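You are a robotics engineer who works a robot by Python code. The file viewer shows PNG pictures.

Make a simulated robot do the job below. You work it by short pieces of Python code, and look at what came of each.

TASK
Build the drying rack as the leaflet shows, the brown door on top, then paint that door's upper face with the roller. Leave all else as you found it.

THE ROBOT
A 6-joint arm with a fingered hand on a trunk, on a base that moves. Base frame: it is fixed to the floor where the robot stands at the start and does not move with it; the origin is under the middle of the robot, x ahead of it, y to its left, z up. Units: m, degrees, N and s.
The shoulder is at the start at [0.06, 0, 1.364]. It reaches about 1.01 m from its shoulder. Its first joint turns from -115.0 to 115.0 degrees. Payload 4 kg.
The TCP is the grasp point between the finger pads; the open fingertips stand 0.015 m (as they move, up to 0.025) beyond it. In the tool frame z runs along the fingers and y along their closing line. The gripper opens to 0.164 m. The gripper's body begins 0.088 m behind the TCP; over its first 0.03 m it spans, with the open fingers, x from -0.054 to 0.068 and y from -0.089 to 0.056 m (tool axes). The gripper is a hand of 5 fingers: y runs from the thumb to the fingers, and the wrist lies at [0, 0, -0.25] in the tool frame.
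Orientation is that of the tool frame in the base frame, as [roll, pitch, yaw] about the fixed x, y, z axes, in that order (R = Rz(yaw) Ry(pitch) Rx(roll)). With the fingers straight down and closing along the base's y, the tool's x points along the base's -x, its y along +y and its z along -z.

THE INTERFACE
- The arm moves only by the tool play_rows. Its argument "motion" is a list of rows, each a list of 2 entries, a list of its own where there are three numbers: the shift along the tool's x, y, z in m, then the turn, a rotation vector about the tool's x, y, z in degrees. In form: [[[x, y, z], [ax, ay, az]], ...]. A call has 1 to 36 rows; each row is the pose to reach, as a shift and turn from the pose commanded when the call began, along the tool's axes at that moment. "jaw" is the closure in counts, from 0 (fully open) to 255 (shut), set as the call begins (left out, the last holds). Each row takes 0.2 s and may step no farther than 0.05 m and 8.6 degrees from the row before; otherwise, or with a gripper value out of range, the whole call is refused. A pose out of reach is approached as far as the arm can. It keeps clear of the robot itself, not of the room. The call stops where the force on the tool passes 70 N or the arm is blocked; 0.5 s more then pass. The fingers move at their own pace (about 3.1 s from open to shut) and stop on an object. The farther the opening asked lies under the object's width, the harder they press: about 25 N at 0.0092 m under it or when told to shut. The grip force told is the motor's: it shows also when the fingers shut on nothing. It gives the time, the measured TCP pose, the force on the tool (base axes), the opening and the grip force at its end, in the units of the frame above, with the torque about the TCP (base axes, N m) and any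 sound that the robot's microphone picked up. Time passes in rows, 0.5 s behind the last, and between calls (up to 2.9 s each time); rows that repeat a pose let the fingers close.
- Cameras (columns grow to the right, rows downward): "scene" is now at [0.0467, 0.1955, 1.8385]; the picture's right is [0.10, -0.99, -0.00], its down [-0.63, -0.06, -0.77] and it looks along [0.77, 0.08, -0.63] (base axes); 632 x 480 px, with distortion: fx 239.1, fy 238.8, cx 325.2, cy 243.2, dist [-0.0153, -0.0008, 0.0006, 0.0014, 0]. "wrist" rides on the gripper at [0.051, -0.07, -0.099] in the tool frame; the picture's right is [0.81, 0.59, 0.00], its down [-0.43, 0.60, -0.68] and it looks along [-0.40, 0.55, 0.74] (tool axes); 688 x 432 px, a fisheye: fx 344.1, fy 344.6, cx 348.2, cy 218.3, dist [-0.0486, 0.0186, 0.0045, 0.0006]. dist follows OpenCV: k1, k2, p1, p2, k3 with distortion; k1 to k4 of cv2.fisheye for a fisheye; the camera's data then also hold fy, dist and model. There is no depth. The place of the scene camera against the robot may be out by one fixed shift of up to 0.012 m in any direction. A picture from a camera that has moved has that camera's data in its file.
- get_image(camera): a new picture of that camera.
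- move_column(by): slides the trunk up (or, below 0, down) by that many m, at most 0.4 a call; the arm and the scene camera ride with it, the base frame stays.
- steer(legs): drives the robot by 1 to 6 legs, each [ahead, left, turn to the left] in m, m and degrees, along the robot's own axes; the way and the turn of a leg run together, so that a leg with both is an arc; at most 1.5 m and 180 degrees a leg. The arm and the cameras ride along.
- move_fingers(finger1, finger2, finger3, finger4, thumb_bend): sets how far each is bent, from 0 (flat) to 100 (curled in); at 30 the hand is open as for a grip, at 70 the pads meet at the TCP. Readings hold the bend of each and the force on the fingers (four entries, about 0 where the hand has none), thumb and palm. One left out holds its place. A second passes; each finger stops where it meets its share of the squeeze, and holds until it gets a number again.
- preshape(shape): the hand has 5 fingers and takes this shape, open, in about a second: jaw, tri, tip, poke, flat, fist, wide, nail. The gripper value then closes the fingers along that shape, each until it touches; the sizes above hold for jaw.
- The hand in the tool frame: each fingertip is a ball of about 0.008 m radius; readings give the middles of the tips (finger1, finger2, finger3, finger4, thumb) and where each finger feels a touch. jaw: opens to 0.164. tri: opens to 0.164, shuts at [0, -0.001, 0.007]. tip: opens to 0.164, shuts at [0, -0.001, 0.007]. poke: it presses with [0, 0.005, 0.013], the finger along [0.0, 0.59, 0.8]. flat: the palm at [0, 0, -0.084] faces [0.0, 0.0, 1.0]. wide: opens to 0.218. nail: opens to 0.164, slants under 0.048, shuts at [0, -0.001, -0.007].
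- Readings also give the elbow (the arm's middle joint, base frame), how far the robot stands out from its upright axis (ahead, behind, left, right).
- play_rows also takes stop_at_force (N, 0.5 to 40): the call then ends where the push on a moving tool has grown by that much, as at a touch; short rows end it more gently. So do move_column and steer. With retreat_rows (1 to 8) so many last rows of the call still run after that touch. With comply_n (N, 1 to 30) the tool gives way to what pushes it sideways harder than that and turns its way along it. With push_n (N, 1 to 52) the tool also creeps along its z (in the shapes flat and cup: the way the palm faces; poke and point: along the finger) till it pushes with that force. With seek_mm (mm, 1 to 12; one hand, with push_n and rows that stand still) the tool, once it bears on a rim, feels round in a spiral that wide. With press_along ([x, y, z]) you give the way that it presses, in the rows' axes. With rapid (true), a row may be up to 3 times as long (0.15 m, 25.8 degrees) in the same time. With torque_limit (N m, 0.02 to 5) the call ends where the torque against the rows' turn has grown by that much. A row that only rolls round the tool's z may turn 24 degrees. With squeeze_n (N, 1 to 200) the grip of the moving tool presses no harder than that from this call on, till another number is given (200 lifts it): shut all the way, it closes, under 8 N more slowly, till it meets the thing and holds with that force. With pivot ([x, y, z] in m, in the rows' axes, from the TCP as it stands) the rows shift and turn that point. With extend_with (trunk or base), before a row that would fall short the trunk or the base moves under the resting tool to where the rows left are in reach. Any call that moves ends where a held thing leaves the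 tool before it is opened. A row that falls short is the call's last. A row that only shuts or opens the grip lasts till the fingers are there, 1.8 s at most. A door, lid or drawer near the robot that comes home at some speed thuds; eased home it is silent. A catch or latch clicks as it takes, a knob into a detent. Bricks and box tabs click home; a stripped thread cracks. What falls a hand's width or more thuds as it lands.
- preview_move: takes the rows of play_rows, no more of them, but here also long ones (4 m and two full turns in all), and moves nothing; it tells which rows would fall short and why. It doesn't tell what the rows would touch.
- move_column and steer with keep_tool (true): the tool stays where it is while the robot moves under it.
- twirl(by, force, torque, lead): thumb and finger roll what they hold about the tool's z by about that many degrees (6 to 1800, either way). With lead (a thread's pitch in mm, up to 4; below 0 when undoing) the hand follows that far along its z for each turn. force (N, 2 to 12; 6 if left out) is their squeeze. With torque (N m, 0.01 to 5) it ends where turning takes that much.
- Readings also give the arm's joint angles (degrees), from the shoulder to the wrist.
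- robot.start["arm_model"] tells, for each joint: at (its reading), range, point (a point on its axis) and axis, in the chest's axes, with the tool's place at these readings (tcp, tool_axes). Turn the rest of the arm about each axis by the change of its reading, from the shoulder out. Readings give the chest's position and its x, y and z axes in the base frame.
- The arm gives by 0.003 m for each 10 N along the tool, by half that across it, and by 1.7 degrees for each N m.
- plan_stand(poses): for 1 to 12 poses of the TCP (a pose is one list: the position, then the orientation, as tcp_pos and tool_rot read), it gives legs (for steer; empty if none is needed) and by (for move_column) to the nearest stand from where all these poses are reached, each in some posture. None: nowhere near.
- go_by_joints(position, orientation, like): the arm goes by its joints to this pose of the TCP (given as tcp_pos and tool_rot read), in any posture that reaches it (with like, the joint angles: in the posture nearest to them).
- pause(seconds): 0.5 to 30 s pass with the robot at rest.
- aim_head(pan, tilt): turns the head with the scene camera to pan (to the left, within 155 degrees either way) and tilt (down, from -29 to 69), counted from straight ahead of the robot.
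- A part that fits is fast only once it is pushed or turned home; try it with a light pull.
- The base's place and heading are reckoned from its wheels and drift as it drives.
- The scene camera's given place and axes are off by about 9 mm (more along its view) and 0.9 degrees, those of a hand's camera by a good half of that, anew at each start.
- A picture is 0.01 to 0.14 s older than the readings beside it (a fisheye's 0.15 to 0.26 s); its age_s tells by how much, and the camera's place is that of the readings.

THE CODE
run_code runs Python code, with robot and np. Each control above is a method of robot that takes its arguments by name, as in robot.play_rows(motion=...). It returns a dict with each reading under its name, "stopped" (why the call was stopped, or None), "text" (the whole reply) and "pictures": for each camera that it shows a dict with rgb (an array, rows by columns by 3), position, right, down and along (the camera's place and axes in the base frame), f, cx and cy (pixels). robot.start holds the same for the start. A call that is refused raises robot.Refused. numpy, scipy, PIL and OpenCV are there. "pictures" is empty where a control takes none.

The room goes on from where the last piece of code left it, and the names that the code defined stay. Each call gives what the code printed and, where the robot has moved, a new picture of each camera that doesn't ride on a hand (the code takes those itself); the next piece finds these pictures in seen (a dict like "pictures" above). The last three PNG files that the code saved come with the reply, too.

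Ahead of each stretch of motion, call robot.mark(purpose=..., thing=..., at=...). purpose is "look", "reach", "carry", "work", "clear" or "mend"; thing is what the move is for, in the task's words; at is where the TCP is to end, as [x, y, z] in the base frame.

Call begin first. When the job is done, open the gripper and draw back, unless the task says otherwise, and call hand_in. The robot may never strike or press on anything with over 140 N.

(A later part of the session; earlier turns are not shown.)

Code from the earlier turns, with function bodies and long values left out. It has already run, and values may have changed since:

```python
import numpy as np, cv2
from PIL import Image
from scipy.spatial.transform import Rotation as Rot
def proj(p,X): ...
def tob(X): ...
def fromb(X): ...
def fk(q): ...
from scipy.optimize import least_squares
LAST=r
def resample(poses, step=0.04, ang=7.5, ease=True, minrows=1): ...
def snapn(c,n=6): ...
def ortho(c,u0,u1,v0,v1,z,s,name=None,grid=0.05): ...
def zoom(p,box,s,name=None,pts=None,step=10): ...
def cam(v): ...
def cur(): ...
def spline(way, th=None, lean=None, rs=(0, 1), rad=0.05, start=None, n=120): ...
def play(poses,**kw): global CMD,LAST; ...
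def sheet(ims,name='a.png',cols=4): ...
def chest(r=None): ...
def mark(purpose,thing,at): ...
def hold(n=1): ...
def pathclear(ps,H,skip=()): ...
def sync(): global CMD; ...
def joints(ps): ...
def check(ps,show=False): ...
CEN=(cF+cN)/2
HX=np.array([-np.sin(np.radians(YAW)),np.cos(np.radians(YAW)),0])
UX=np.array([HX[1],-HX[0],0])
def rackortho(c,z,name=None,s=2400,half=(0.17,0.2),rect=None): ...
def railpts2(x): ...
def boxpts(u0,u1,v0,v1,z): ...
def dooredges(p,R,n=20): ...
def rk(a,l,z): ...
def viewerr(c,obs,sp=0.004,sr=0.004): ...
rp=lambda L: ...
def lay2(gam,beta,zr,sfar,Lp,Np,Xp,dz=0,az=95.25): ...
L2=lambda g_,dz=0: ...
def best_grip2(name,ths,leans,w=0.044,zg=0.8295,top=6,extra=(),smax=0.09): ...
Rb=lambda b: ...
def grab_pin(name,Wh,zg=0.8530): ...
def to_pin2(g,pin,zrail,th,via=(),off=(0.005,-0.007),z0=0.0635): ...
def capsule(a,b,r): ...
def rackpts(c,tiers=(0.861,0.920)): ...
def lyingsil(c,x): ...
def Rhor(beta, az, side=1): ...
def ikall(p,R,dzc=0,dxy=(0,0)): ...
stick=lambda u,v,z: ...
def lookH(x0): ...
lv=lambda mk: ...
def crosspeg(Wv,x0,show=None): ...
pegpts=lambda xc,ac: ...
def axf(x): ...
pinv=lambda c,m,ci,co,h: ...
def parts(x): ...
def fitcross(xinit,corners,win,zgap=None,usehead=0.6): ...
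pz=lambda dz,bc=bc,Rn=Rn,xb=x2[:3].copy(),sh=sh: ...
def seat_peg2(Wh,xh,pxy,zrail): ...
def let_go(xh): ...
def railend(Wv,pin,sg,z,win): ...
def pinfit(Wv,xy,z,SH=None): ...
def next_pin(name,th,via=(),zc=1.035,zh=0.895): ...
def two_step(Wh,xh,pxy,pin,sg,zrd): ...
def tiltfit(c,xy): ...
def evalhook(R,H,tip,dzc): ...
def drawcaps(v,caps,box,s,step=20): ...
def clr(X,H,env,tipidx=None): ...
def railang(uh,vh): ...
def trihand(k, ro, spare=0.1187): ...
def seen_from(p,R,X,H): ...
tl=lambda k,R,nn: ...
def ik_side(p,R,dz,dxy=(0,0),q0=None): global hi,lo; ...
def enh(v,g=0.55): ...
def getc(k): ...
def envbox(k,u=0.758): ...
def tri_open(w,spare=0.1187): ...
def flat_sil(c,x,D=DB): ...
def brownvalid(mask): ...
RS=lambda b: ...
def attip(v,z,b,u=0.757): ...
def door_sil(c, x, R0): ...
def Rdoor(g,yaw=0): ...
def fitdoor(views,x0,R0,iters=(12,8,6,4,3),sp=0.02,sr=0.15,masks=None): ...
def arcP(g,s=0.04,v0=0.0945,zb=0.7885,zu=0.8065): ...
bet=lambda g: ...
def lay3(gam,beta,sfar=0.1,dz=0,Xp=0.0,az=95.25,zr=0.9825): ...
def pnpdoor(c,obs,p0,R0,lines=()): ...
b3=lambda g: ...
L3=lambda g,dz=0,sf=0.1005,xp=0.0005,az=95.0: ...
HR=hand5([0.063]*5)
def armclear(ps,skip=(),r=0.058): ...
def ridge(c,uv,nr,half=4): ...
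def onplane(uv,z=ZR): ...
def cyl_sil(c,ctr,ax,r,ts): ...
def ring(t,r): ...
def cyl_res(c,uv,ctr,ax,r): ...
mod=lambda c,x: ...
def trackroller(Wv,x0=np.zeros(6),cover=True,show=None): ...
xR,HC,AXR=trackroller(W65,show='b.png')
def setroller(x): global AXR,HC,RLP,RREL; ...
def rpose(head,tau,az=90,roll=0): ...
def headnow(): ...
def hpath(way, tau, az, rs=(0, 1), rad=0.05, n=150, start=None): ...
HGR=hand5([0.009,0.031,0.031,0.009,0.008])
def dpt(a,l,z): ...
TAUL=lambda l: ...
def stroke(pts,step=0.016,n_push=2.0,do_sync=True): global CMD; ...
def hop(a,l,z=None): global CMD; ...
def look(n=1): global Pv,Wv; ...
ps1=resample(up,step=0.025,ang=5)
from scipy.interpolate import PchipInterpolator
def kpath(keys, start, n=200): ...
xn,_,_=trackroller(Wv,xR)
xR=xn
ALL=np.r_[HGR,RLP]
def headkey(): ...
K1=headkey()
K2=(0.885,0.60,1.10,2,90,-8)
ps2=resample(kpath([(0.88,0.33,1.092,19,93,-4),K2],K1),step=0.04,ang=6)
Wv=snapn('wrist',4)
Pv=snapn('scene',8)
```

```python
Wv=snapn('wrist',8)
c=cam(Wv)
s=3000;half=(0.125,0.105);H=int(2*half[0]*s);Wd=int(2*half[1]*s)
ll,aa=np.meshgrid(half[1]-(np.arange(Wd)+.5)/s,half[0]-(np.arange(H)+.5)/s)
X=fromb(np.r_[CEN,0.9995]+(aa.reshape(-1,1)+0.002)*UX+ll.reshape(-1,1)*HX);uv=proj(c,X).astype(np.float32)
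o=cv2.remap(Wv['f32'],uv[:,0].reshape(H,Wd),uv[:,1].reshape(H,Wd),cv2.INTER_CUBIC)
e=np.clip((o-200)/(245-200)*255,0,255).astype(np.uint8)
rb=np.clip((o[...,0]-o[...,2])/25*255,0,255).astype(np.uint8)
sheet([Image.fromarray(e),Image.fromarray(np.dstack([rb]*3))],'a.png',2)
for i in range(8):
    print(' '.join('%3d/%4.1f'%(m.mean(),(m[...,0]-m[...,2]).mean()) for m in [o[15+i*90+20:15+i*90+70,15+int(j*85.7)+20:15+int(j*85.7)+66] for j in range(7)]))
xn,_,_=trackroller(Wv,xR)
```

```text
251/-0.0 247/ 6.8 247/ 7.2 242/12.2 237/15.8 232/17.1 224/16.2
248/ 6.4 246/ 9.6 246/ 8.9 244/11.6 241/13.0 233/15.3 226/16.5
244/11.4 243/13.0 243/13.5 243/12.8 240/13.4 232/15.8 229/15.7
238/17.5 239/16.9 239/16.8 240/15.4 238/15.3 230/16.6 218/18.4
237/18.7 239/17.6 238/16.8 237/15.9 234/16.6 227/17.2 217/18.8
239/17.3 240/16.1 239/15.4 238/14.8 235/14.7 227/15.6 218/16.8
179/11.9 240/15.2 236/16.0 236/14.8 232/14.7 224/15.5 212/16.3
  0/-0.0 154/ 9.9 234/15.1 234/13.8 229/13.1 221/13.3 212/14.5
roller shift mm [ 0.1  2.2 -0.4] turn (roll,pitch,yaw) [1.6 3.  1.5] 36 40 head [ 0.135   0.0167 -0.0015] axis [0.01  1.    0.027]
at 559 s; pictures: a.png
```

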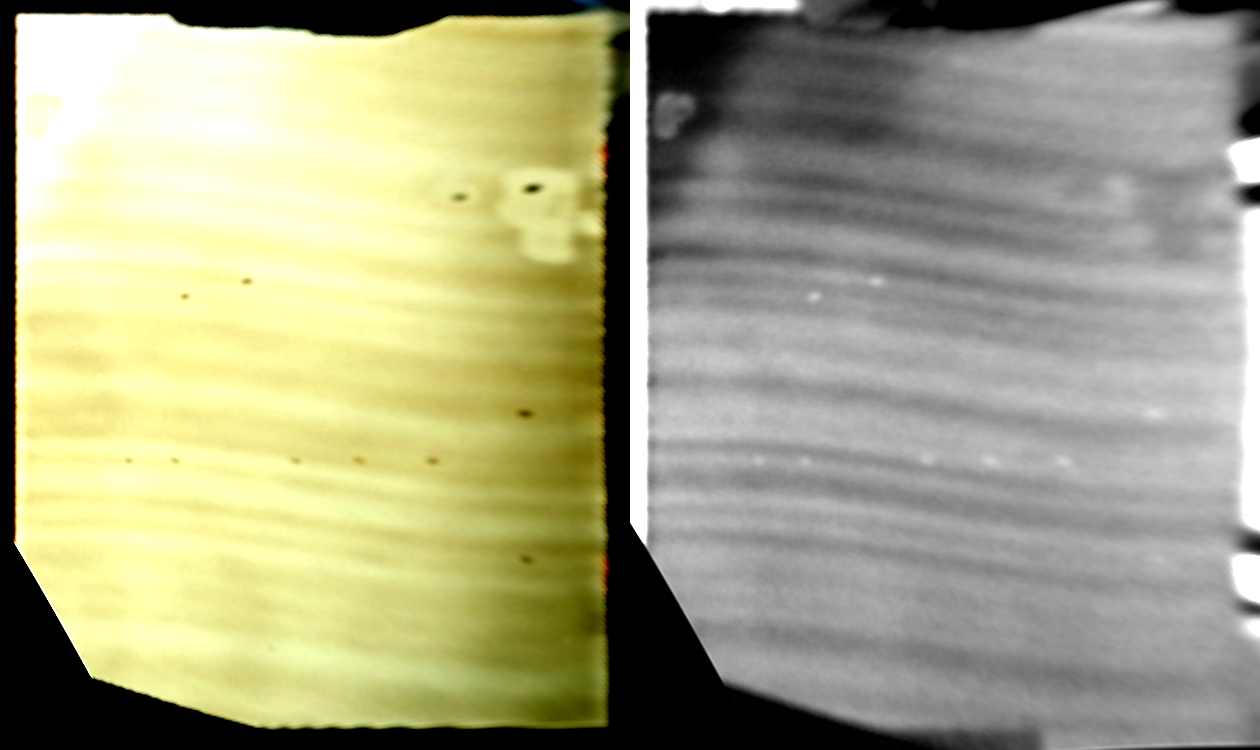

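```python
xR=xn;setroller(xR);ALL=np.r_[HGR,RLP]
K2=headkey();print(np.round(K2,3))
ps3=resample(kpath([(0.889,0.69,1.075,0,90,-8),(0.893,0.715,0.98,-1,90,-5.5),(0.893,0.708,0.88,-1,90,-1),(0.893,0.696,0.813,-0.5,90,0)],K2),step=0.035,ang=6)
assert check(ps3)<1;assert pathclear(ps3,ALL,('bench',))>0.03;armclear(ps3)
pP,RP=rpose(np.array([0.893,0.696,0.802]),-0.5,90);print(tob(pP))
mark('carry','roller back to its place',tob(pP))
play(ps3)
Wv=snapn('wrist',3);zoom(Wv,(0,0,688,432),1.6,'b.png',step=40)
xn,_,_=trackroller(Wv,xR);print(headnow())
```

```text
[ 0.885  0.6    1.1    1.977 89.799 -8.687]
rows 12 ik err 0.0 q min [-47.  36.   0.  41. -12.  62.  46.] max [-42.  78.   0.  74.  -3.  71.  50.] max step 7.0
clearance 11 [('plate', 0.0373, 12), ('railF1', 0.0471, 3), ('railF2', 0.0508, 3), ('leafbase', 0.0542, 11)]
forearm clearance (0.0779, 't3FL', 12)
[0.8749 0.5612 0.8066]
t 562.1 stopped None tcp [0.876  0.5592 0.8154] th,lean [-180.7    1.6   -2.9] F [-0.8 -0.2 -0.6] T [-0.06 -0.02  0.  ] w 0.0112 gf 25.4 ff [0.1, 21.6, 25.3, 0.0, 73.7, 0.1] q [-44.7, 77.7, 0.0, 41.7, -3.6, 61.4, 47.0]
  > touch: [-, [0.0153, 0.0225, 0.0051], [-0.0162, 0.0226, 0.0055], -, [0.0005, -0.0007, 0.0059]]
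  meas-cmd mm [ 1.1 -2.  -2.2] deg [-0.09 -0.04 -0.15]
roller shift mm [ 0.2  2.1 -0.8] turn (roll,pitch,yaw) [1.6 3.4 1.3] 36 39 head [ 0.1351  0.0162 -0.0027] axis [0.014 1.    0.027]
[0.8945 0.694  0.8106]
at 562 s; pictures: scene, b.png
```

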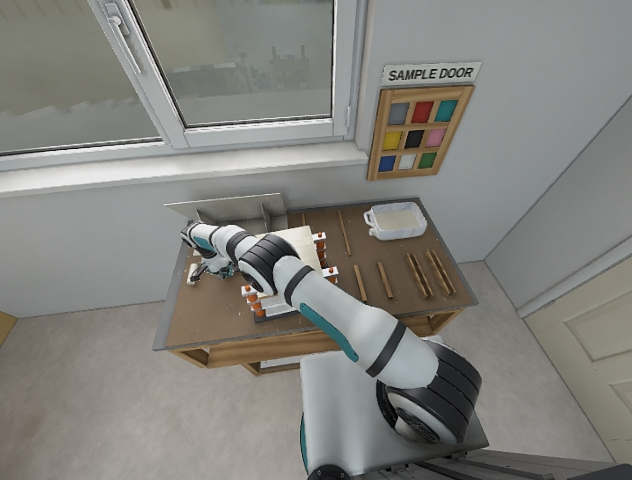

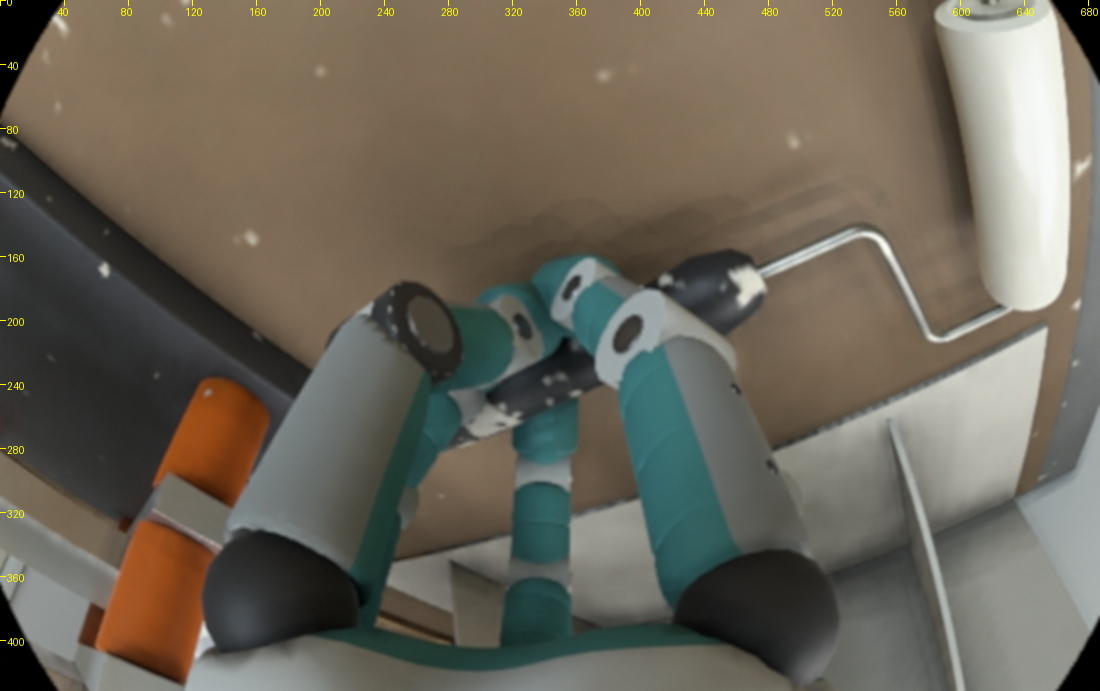

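```python
p0,R0=cur()
ps=[(p0+np.array([0,0,-d]),R0) for d in (0.003,0.006,0.008,0.010,0.012,0.014)]
play(ps,stop_at_force=2.5)
print(LAST['text'][:300]);print(headnow())
```

```text
t 563.6 stopped stopped in row 5: the force on the tool changed by as much as was asked; the commanded pose now lies on the row's line, as far along as the tool got tcp [0.8745 0.56   0.8065] th,lean [-180.7    1.6   -2.9] F [ 0.9 -0.2 -0.5] T [-0.04 -0.01 -0.02] w 0.0112 gf 25.1 ff [0.0, 21.5, 25.4, 0.0, 74.1, 0.0] q [-44.8, 78.9, 0.0, 40.8, -3.6, 61.2, 47.0]
  > touch: [-, [0.0156, 0.0221, 0.0057], [-0.0161, 0.0219, 0.0059], -, [0.0001, -0.0017, 0.0062]]
  > stopped in row 5: the force on the tool changed by as much as was asked; the commanded pose now lies on the row's line, as far along as the tool got
t: 563.6
tcp_pos: [1.0167, 0.1977, 0.8065]
tool_rot: [178.4, 2.9, 67.8]
force: [0.8, -0.5, -0.5]
ft_torque: [-0.04, 0.01, -0.02]
grip_width: 0.0112
grip_force: 25.1
shape: jaw
bend: [69.0, 59.0, 59.0, 69.0, 73.0]
finger forces: [0.0, 21.5, 25.4, 0.0, 74.1, 0.0]
fingertips: [[0.0089, -0.0018, 0.0076]
[0.893  0.6948 0.8017]
at 564 s; pictures: scene
```

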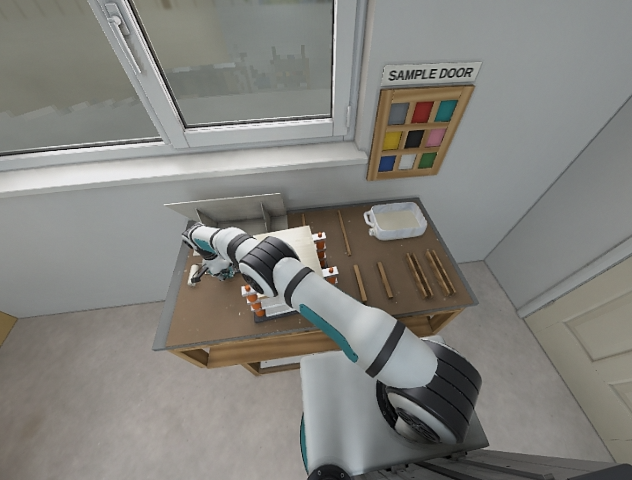

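```python
sync();p0,R0=cur()
mark('clear','roller',tob(p0))
play(hold(1),jaw=100)
print(LAST['bend'],LAST['finger forces'],LAST['fingertips'],LAST.get('sound'))
Wv=snapn('wrist',3);zoom(Wv,(0,0,688,432),1.6,'b.png',step=40)
```

```text
sync [ 1.  -0.7  0.1]
t 566.1 stopped None tcp [0.8748 0.5598 0.8063] th,lean [-180.8    1.6   -2.8] F [0.  0.8 0.1] T [-0.01 -0.01  0.  ] w 0.1068 gf 0.0 ff [0.2, 0.0, 0.0, 0.0, 0.0, 0.0] q [-44.8, 78.8, 0.0, 40.9, -3.6, 61.0, 47.0]
  > mean force: [-0.04, -0.08, 0.27]
  meas-cmd mm [-0.7  0.5 -0.3] deg [ 0.1 -0.  -0.1]
[46.0, 40.0, 39.0, 46.0, 46.0] [0.2, 0.0, 0.0, 0.0, 0.0, 0.0] [[0.0539, -0.0183, 0.0067], [0.0412, 0.0575, 0.0063], [-0.0423, 0.057, 0.0076], [-0.0529, -0.0176, 0.0066], [-0.0004, -0.0584, 0.0065]] None
at 566 s; pictures: scene, b.png
```

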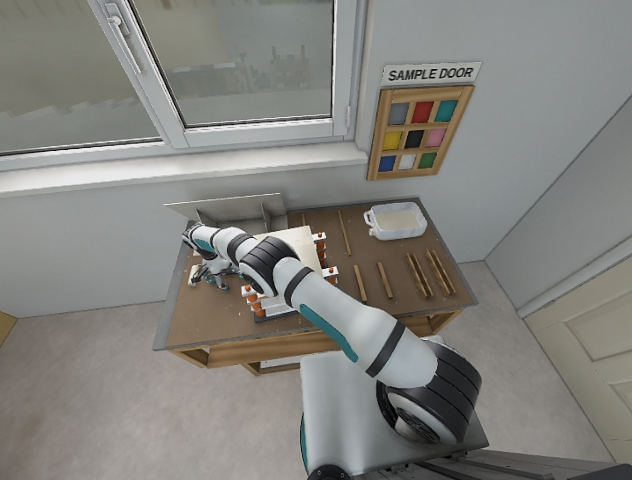

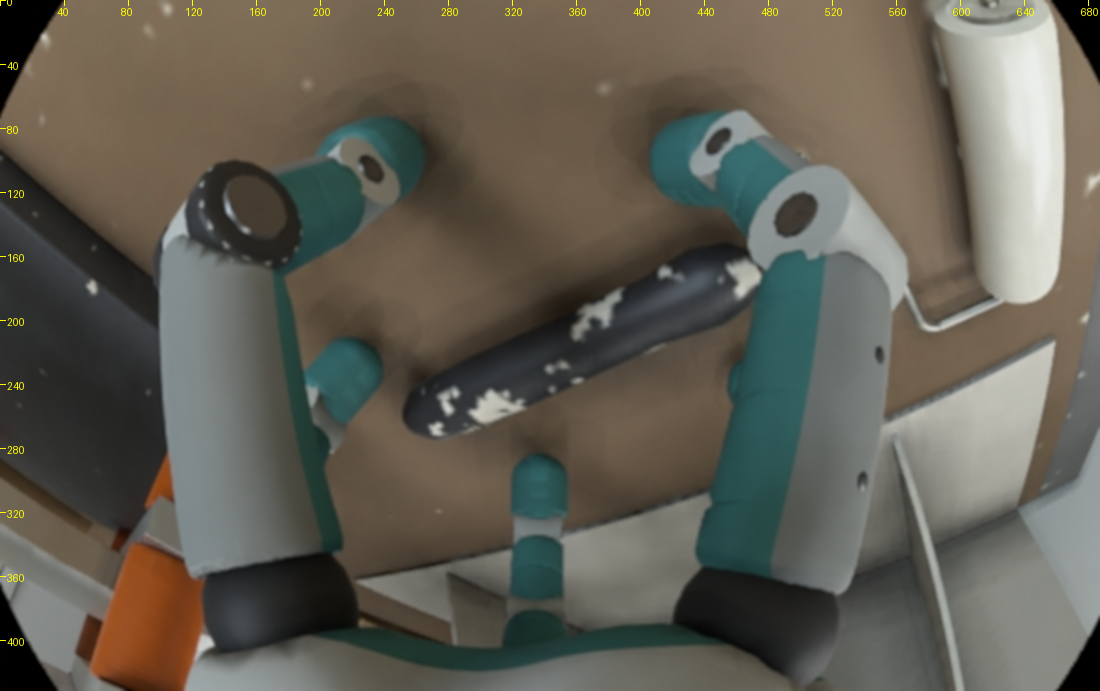

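```python
Pv=snapn('scene',2);cS=cam(Pv)
for end,ln in (((0.66,0.66,1.12),(8,8)),((0.60,0.70,1.10),(5,12)),((0.72,0.72,1.12),(8,10))):
    ps=resample(spline([[0.876,0.575,0.88],[0.86,0.60,1.04],list(end)],th=-178,lean=ln,rs=(0.15,0.9),rad=0.09),step=0.04,ang=6)
    print(end);check(ps);pathclear(ps,HR,('bench',));armclear(ps)
    Q,E=joints(ps);c_,C_=chest();pts=np.array([C_@p+c_ for p in fk(Q[-1])[2]]);print(proj(cS,np.r_[pts[[1,3,5]],[ps[-1][0]]]).round(0))
```

```text
(0.66, 0.66, 1.12)
rows 13 ik err 0.0 q min [-64.  34.   0.  41.  -4.  58.  47.] max [-45.  79.   0.  76.  -2.  68.  63.] max step 6.0
clearance 0 [('railF1', 0.0309, 3), ('plate', 0.036, 3), ('t2FL', 0.0367, 3), ('onpFL', 0.0398, 3)]
forearm clearance (0.0691, 't3FL', 0)
[[433. 392.]
 [265. 260.]
 [ 47. 232.]
 [132. 289.]]
(0.6, 0.7, 1.1)
rows 14 ik err 0.0 q min [-69.  35.   0.  41.  -4.  54.  47.] max [-45.  79.   0.  77.   2.  69.  67.] max step 6.0
clearance 0 [('railF1', 0.0312, 3), ('plate', 0.0365, 3), ('t2FL', 0.0369, 3), ('railF2', 0.0397, 3)]
forearm clearance (0.0691, 't3FL', 0)
[[433. 392.]
 [250. 281.]
 [ 27. 268.]
 [111. 319.]]
(0.72, 0.72, 1.12)
rows 12 ik err 0.0 q min [-61.  47.   0.  41.  -4.  61.  47.] max [-45.  79.   0.  57.  -1.  67.  60.] max step 5.0
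clearance 0 [('railF1', 0.0313, 3), ('plate', 0.0366, 3), ('t2FL', 0.0369, 3), ('railF2', 0.0396, 3)]
forearm clearance (0.0691, 't3FL', 0)
[[433. 392.]
 [234. 271.]
 [ 35. 210.]
 [116. 271.]]
at 566 s; pictures: none, as the robot has not moved
```

```python
end=[0.66,0.66,1.12]
ps=resample(spline([[0.876,0.575,0.88],[0.86,0.605,1.04],end],th=-178,lean=(8,8),rs=(0.15,0.9),rad=0.09),step=0.04,ang=6)
assert check(ps)<1
mark('clear','roller and rack',end)
play(ps)
print(LAST.get('sound'))
Wv=snapn('wrist',4);Pv=snapn('scene',6)
zoom(Wv,(0,0,688,432),1.8,'b.png',step=40);zoom(Pv,(120,170,500,380),3.2,'a.png',step=40)
```

```text
rows 13 ik err 0.0 q min [-64.  34.   0.  41.  -4.  58.  47.] max [-45.  79.   0.  76.  -2.  68.  63.] max step 6.0
t 569.5 stopped None tcp [0.6583 0.6598 1.1199] th,lean [-177.9    8.     7.5] F [-0.3  0.6  0. ] T [-0.02  0.    0.02] w 0.0999 gf 0.0 ff [0.0, 0.0, 0.0, 0.0, 0.0, 0.1] q [-64.4, 34.1, 0.0, 75.4, -4.4, 60.1, 63.8]
  meas-cmd mm [-1.7 -0.2 -0.1] deg [-0.49  0.    0.09]
None
at 570 s; pictures: scene, b.png, a.png
```

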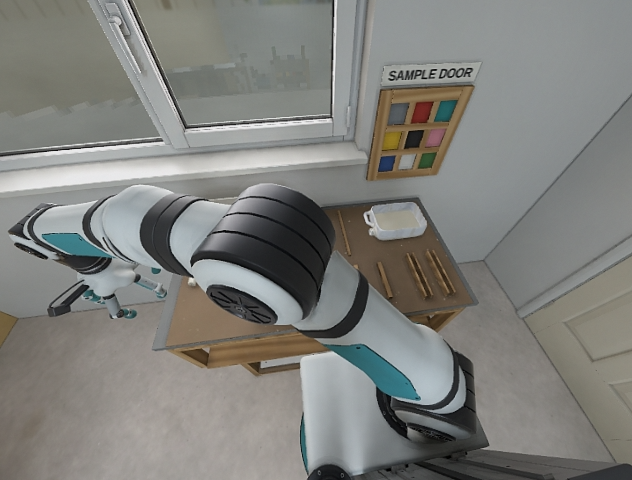

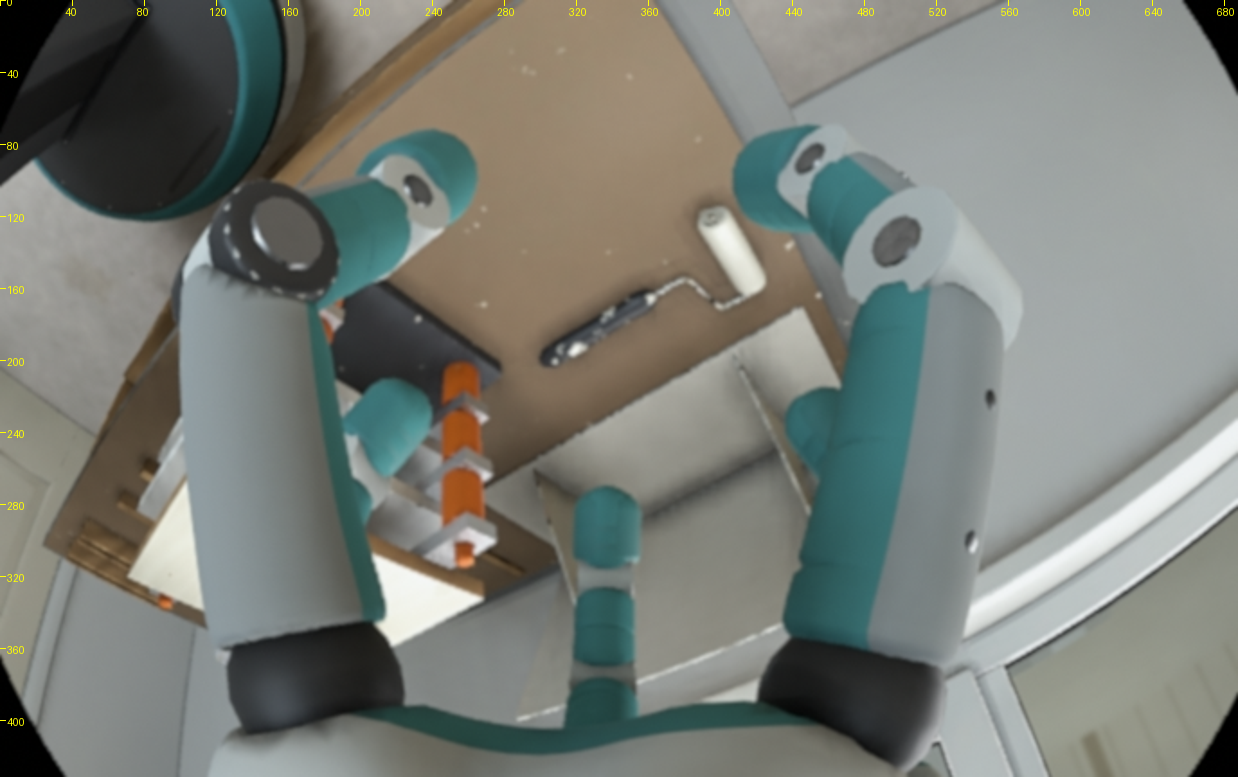

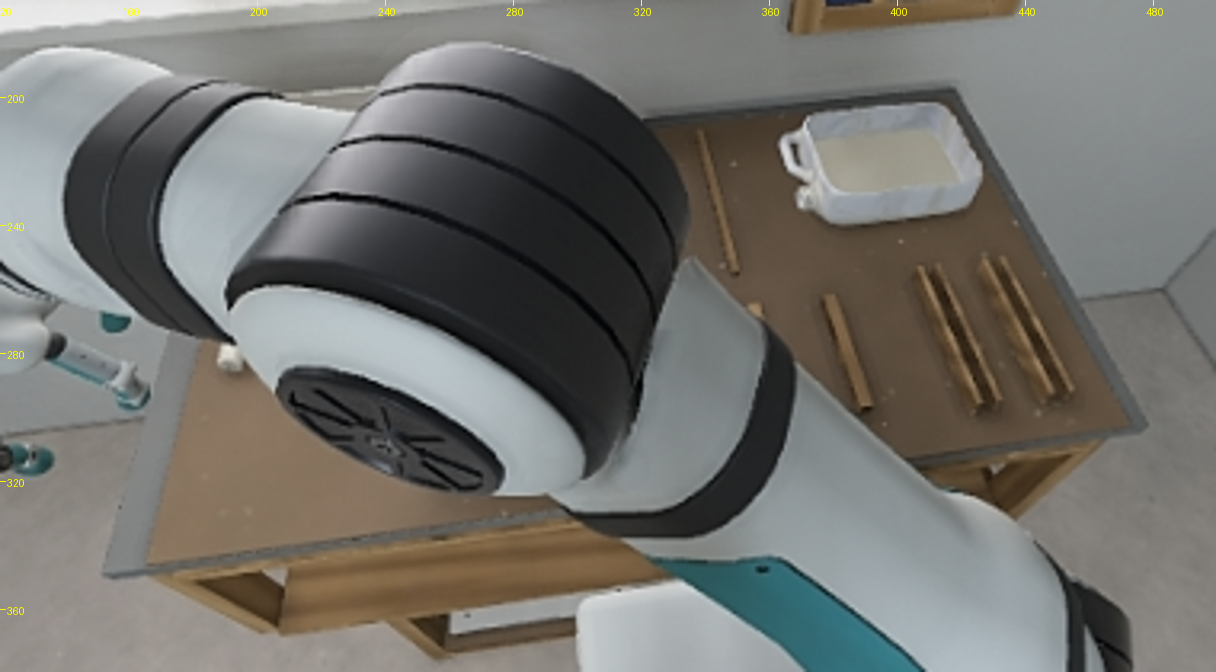

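```python
c=cam(Wv)
ortho(c,0.80,1.02,0.44,0.76,0.802,2600,'a.png')
pts=[fromb(dpt(a,l,0.9995)) for a in (0.12,-0.12) for l in (0.1,-0.1)]+[fromb(dpt(a,l,1.005)) for a in (0.075,-0.075) for l in (0.13,-0.13)]
pts+=[fromb(p) for p in ((0.853,0.695,0.802),(0.933,0.695,0.802),(0.892,0.50,0.798),(0.892,0.615,0.798))]
zoom(Wv,(20,80,460,380),2.8,'b.png',proj(c,np.array(pts)),40)
```

```text
at 570 s; pictures: a.png, b.png
```

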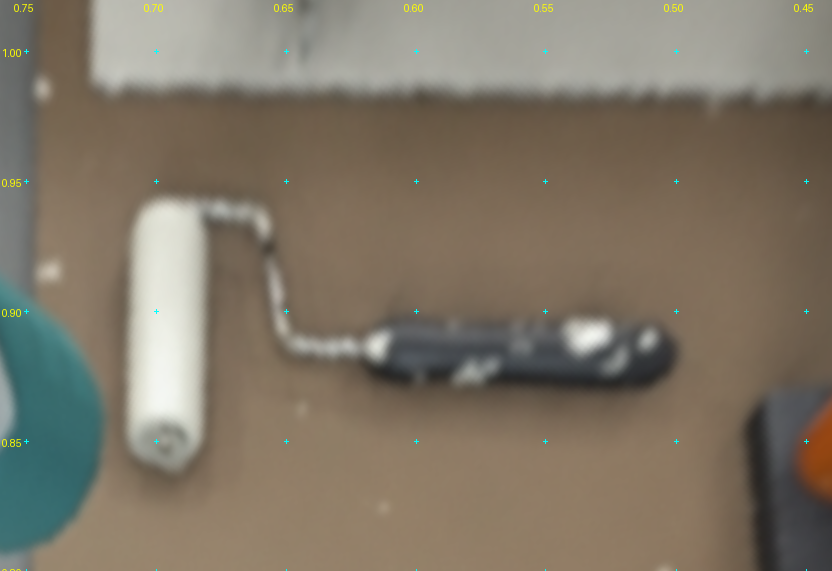

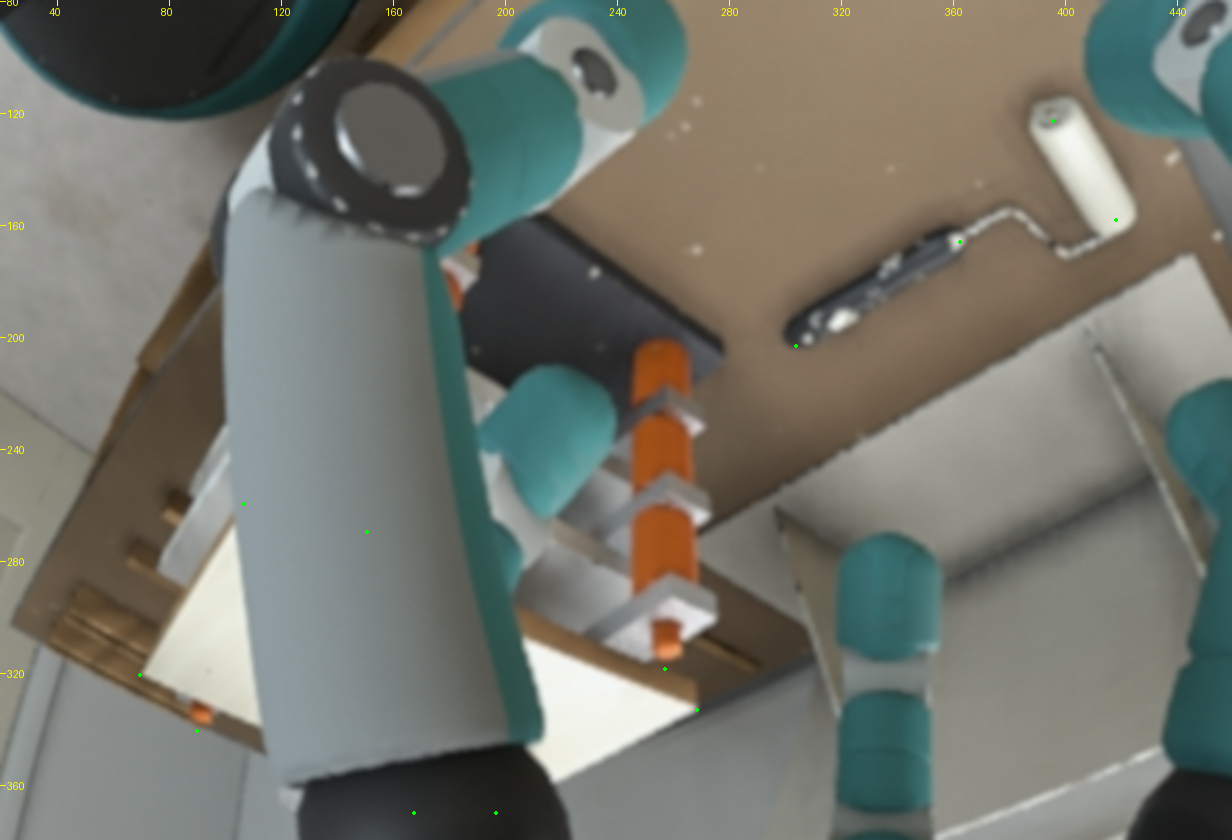

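Request:
hand_in()

```text
Handed in.
```

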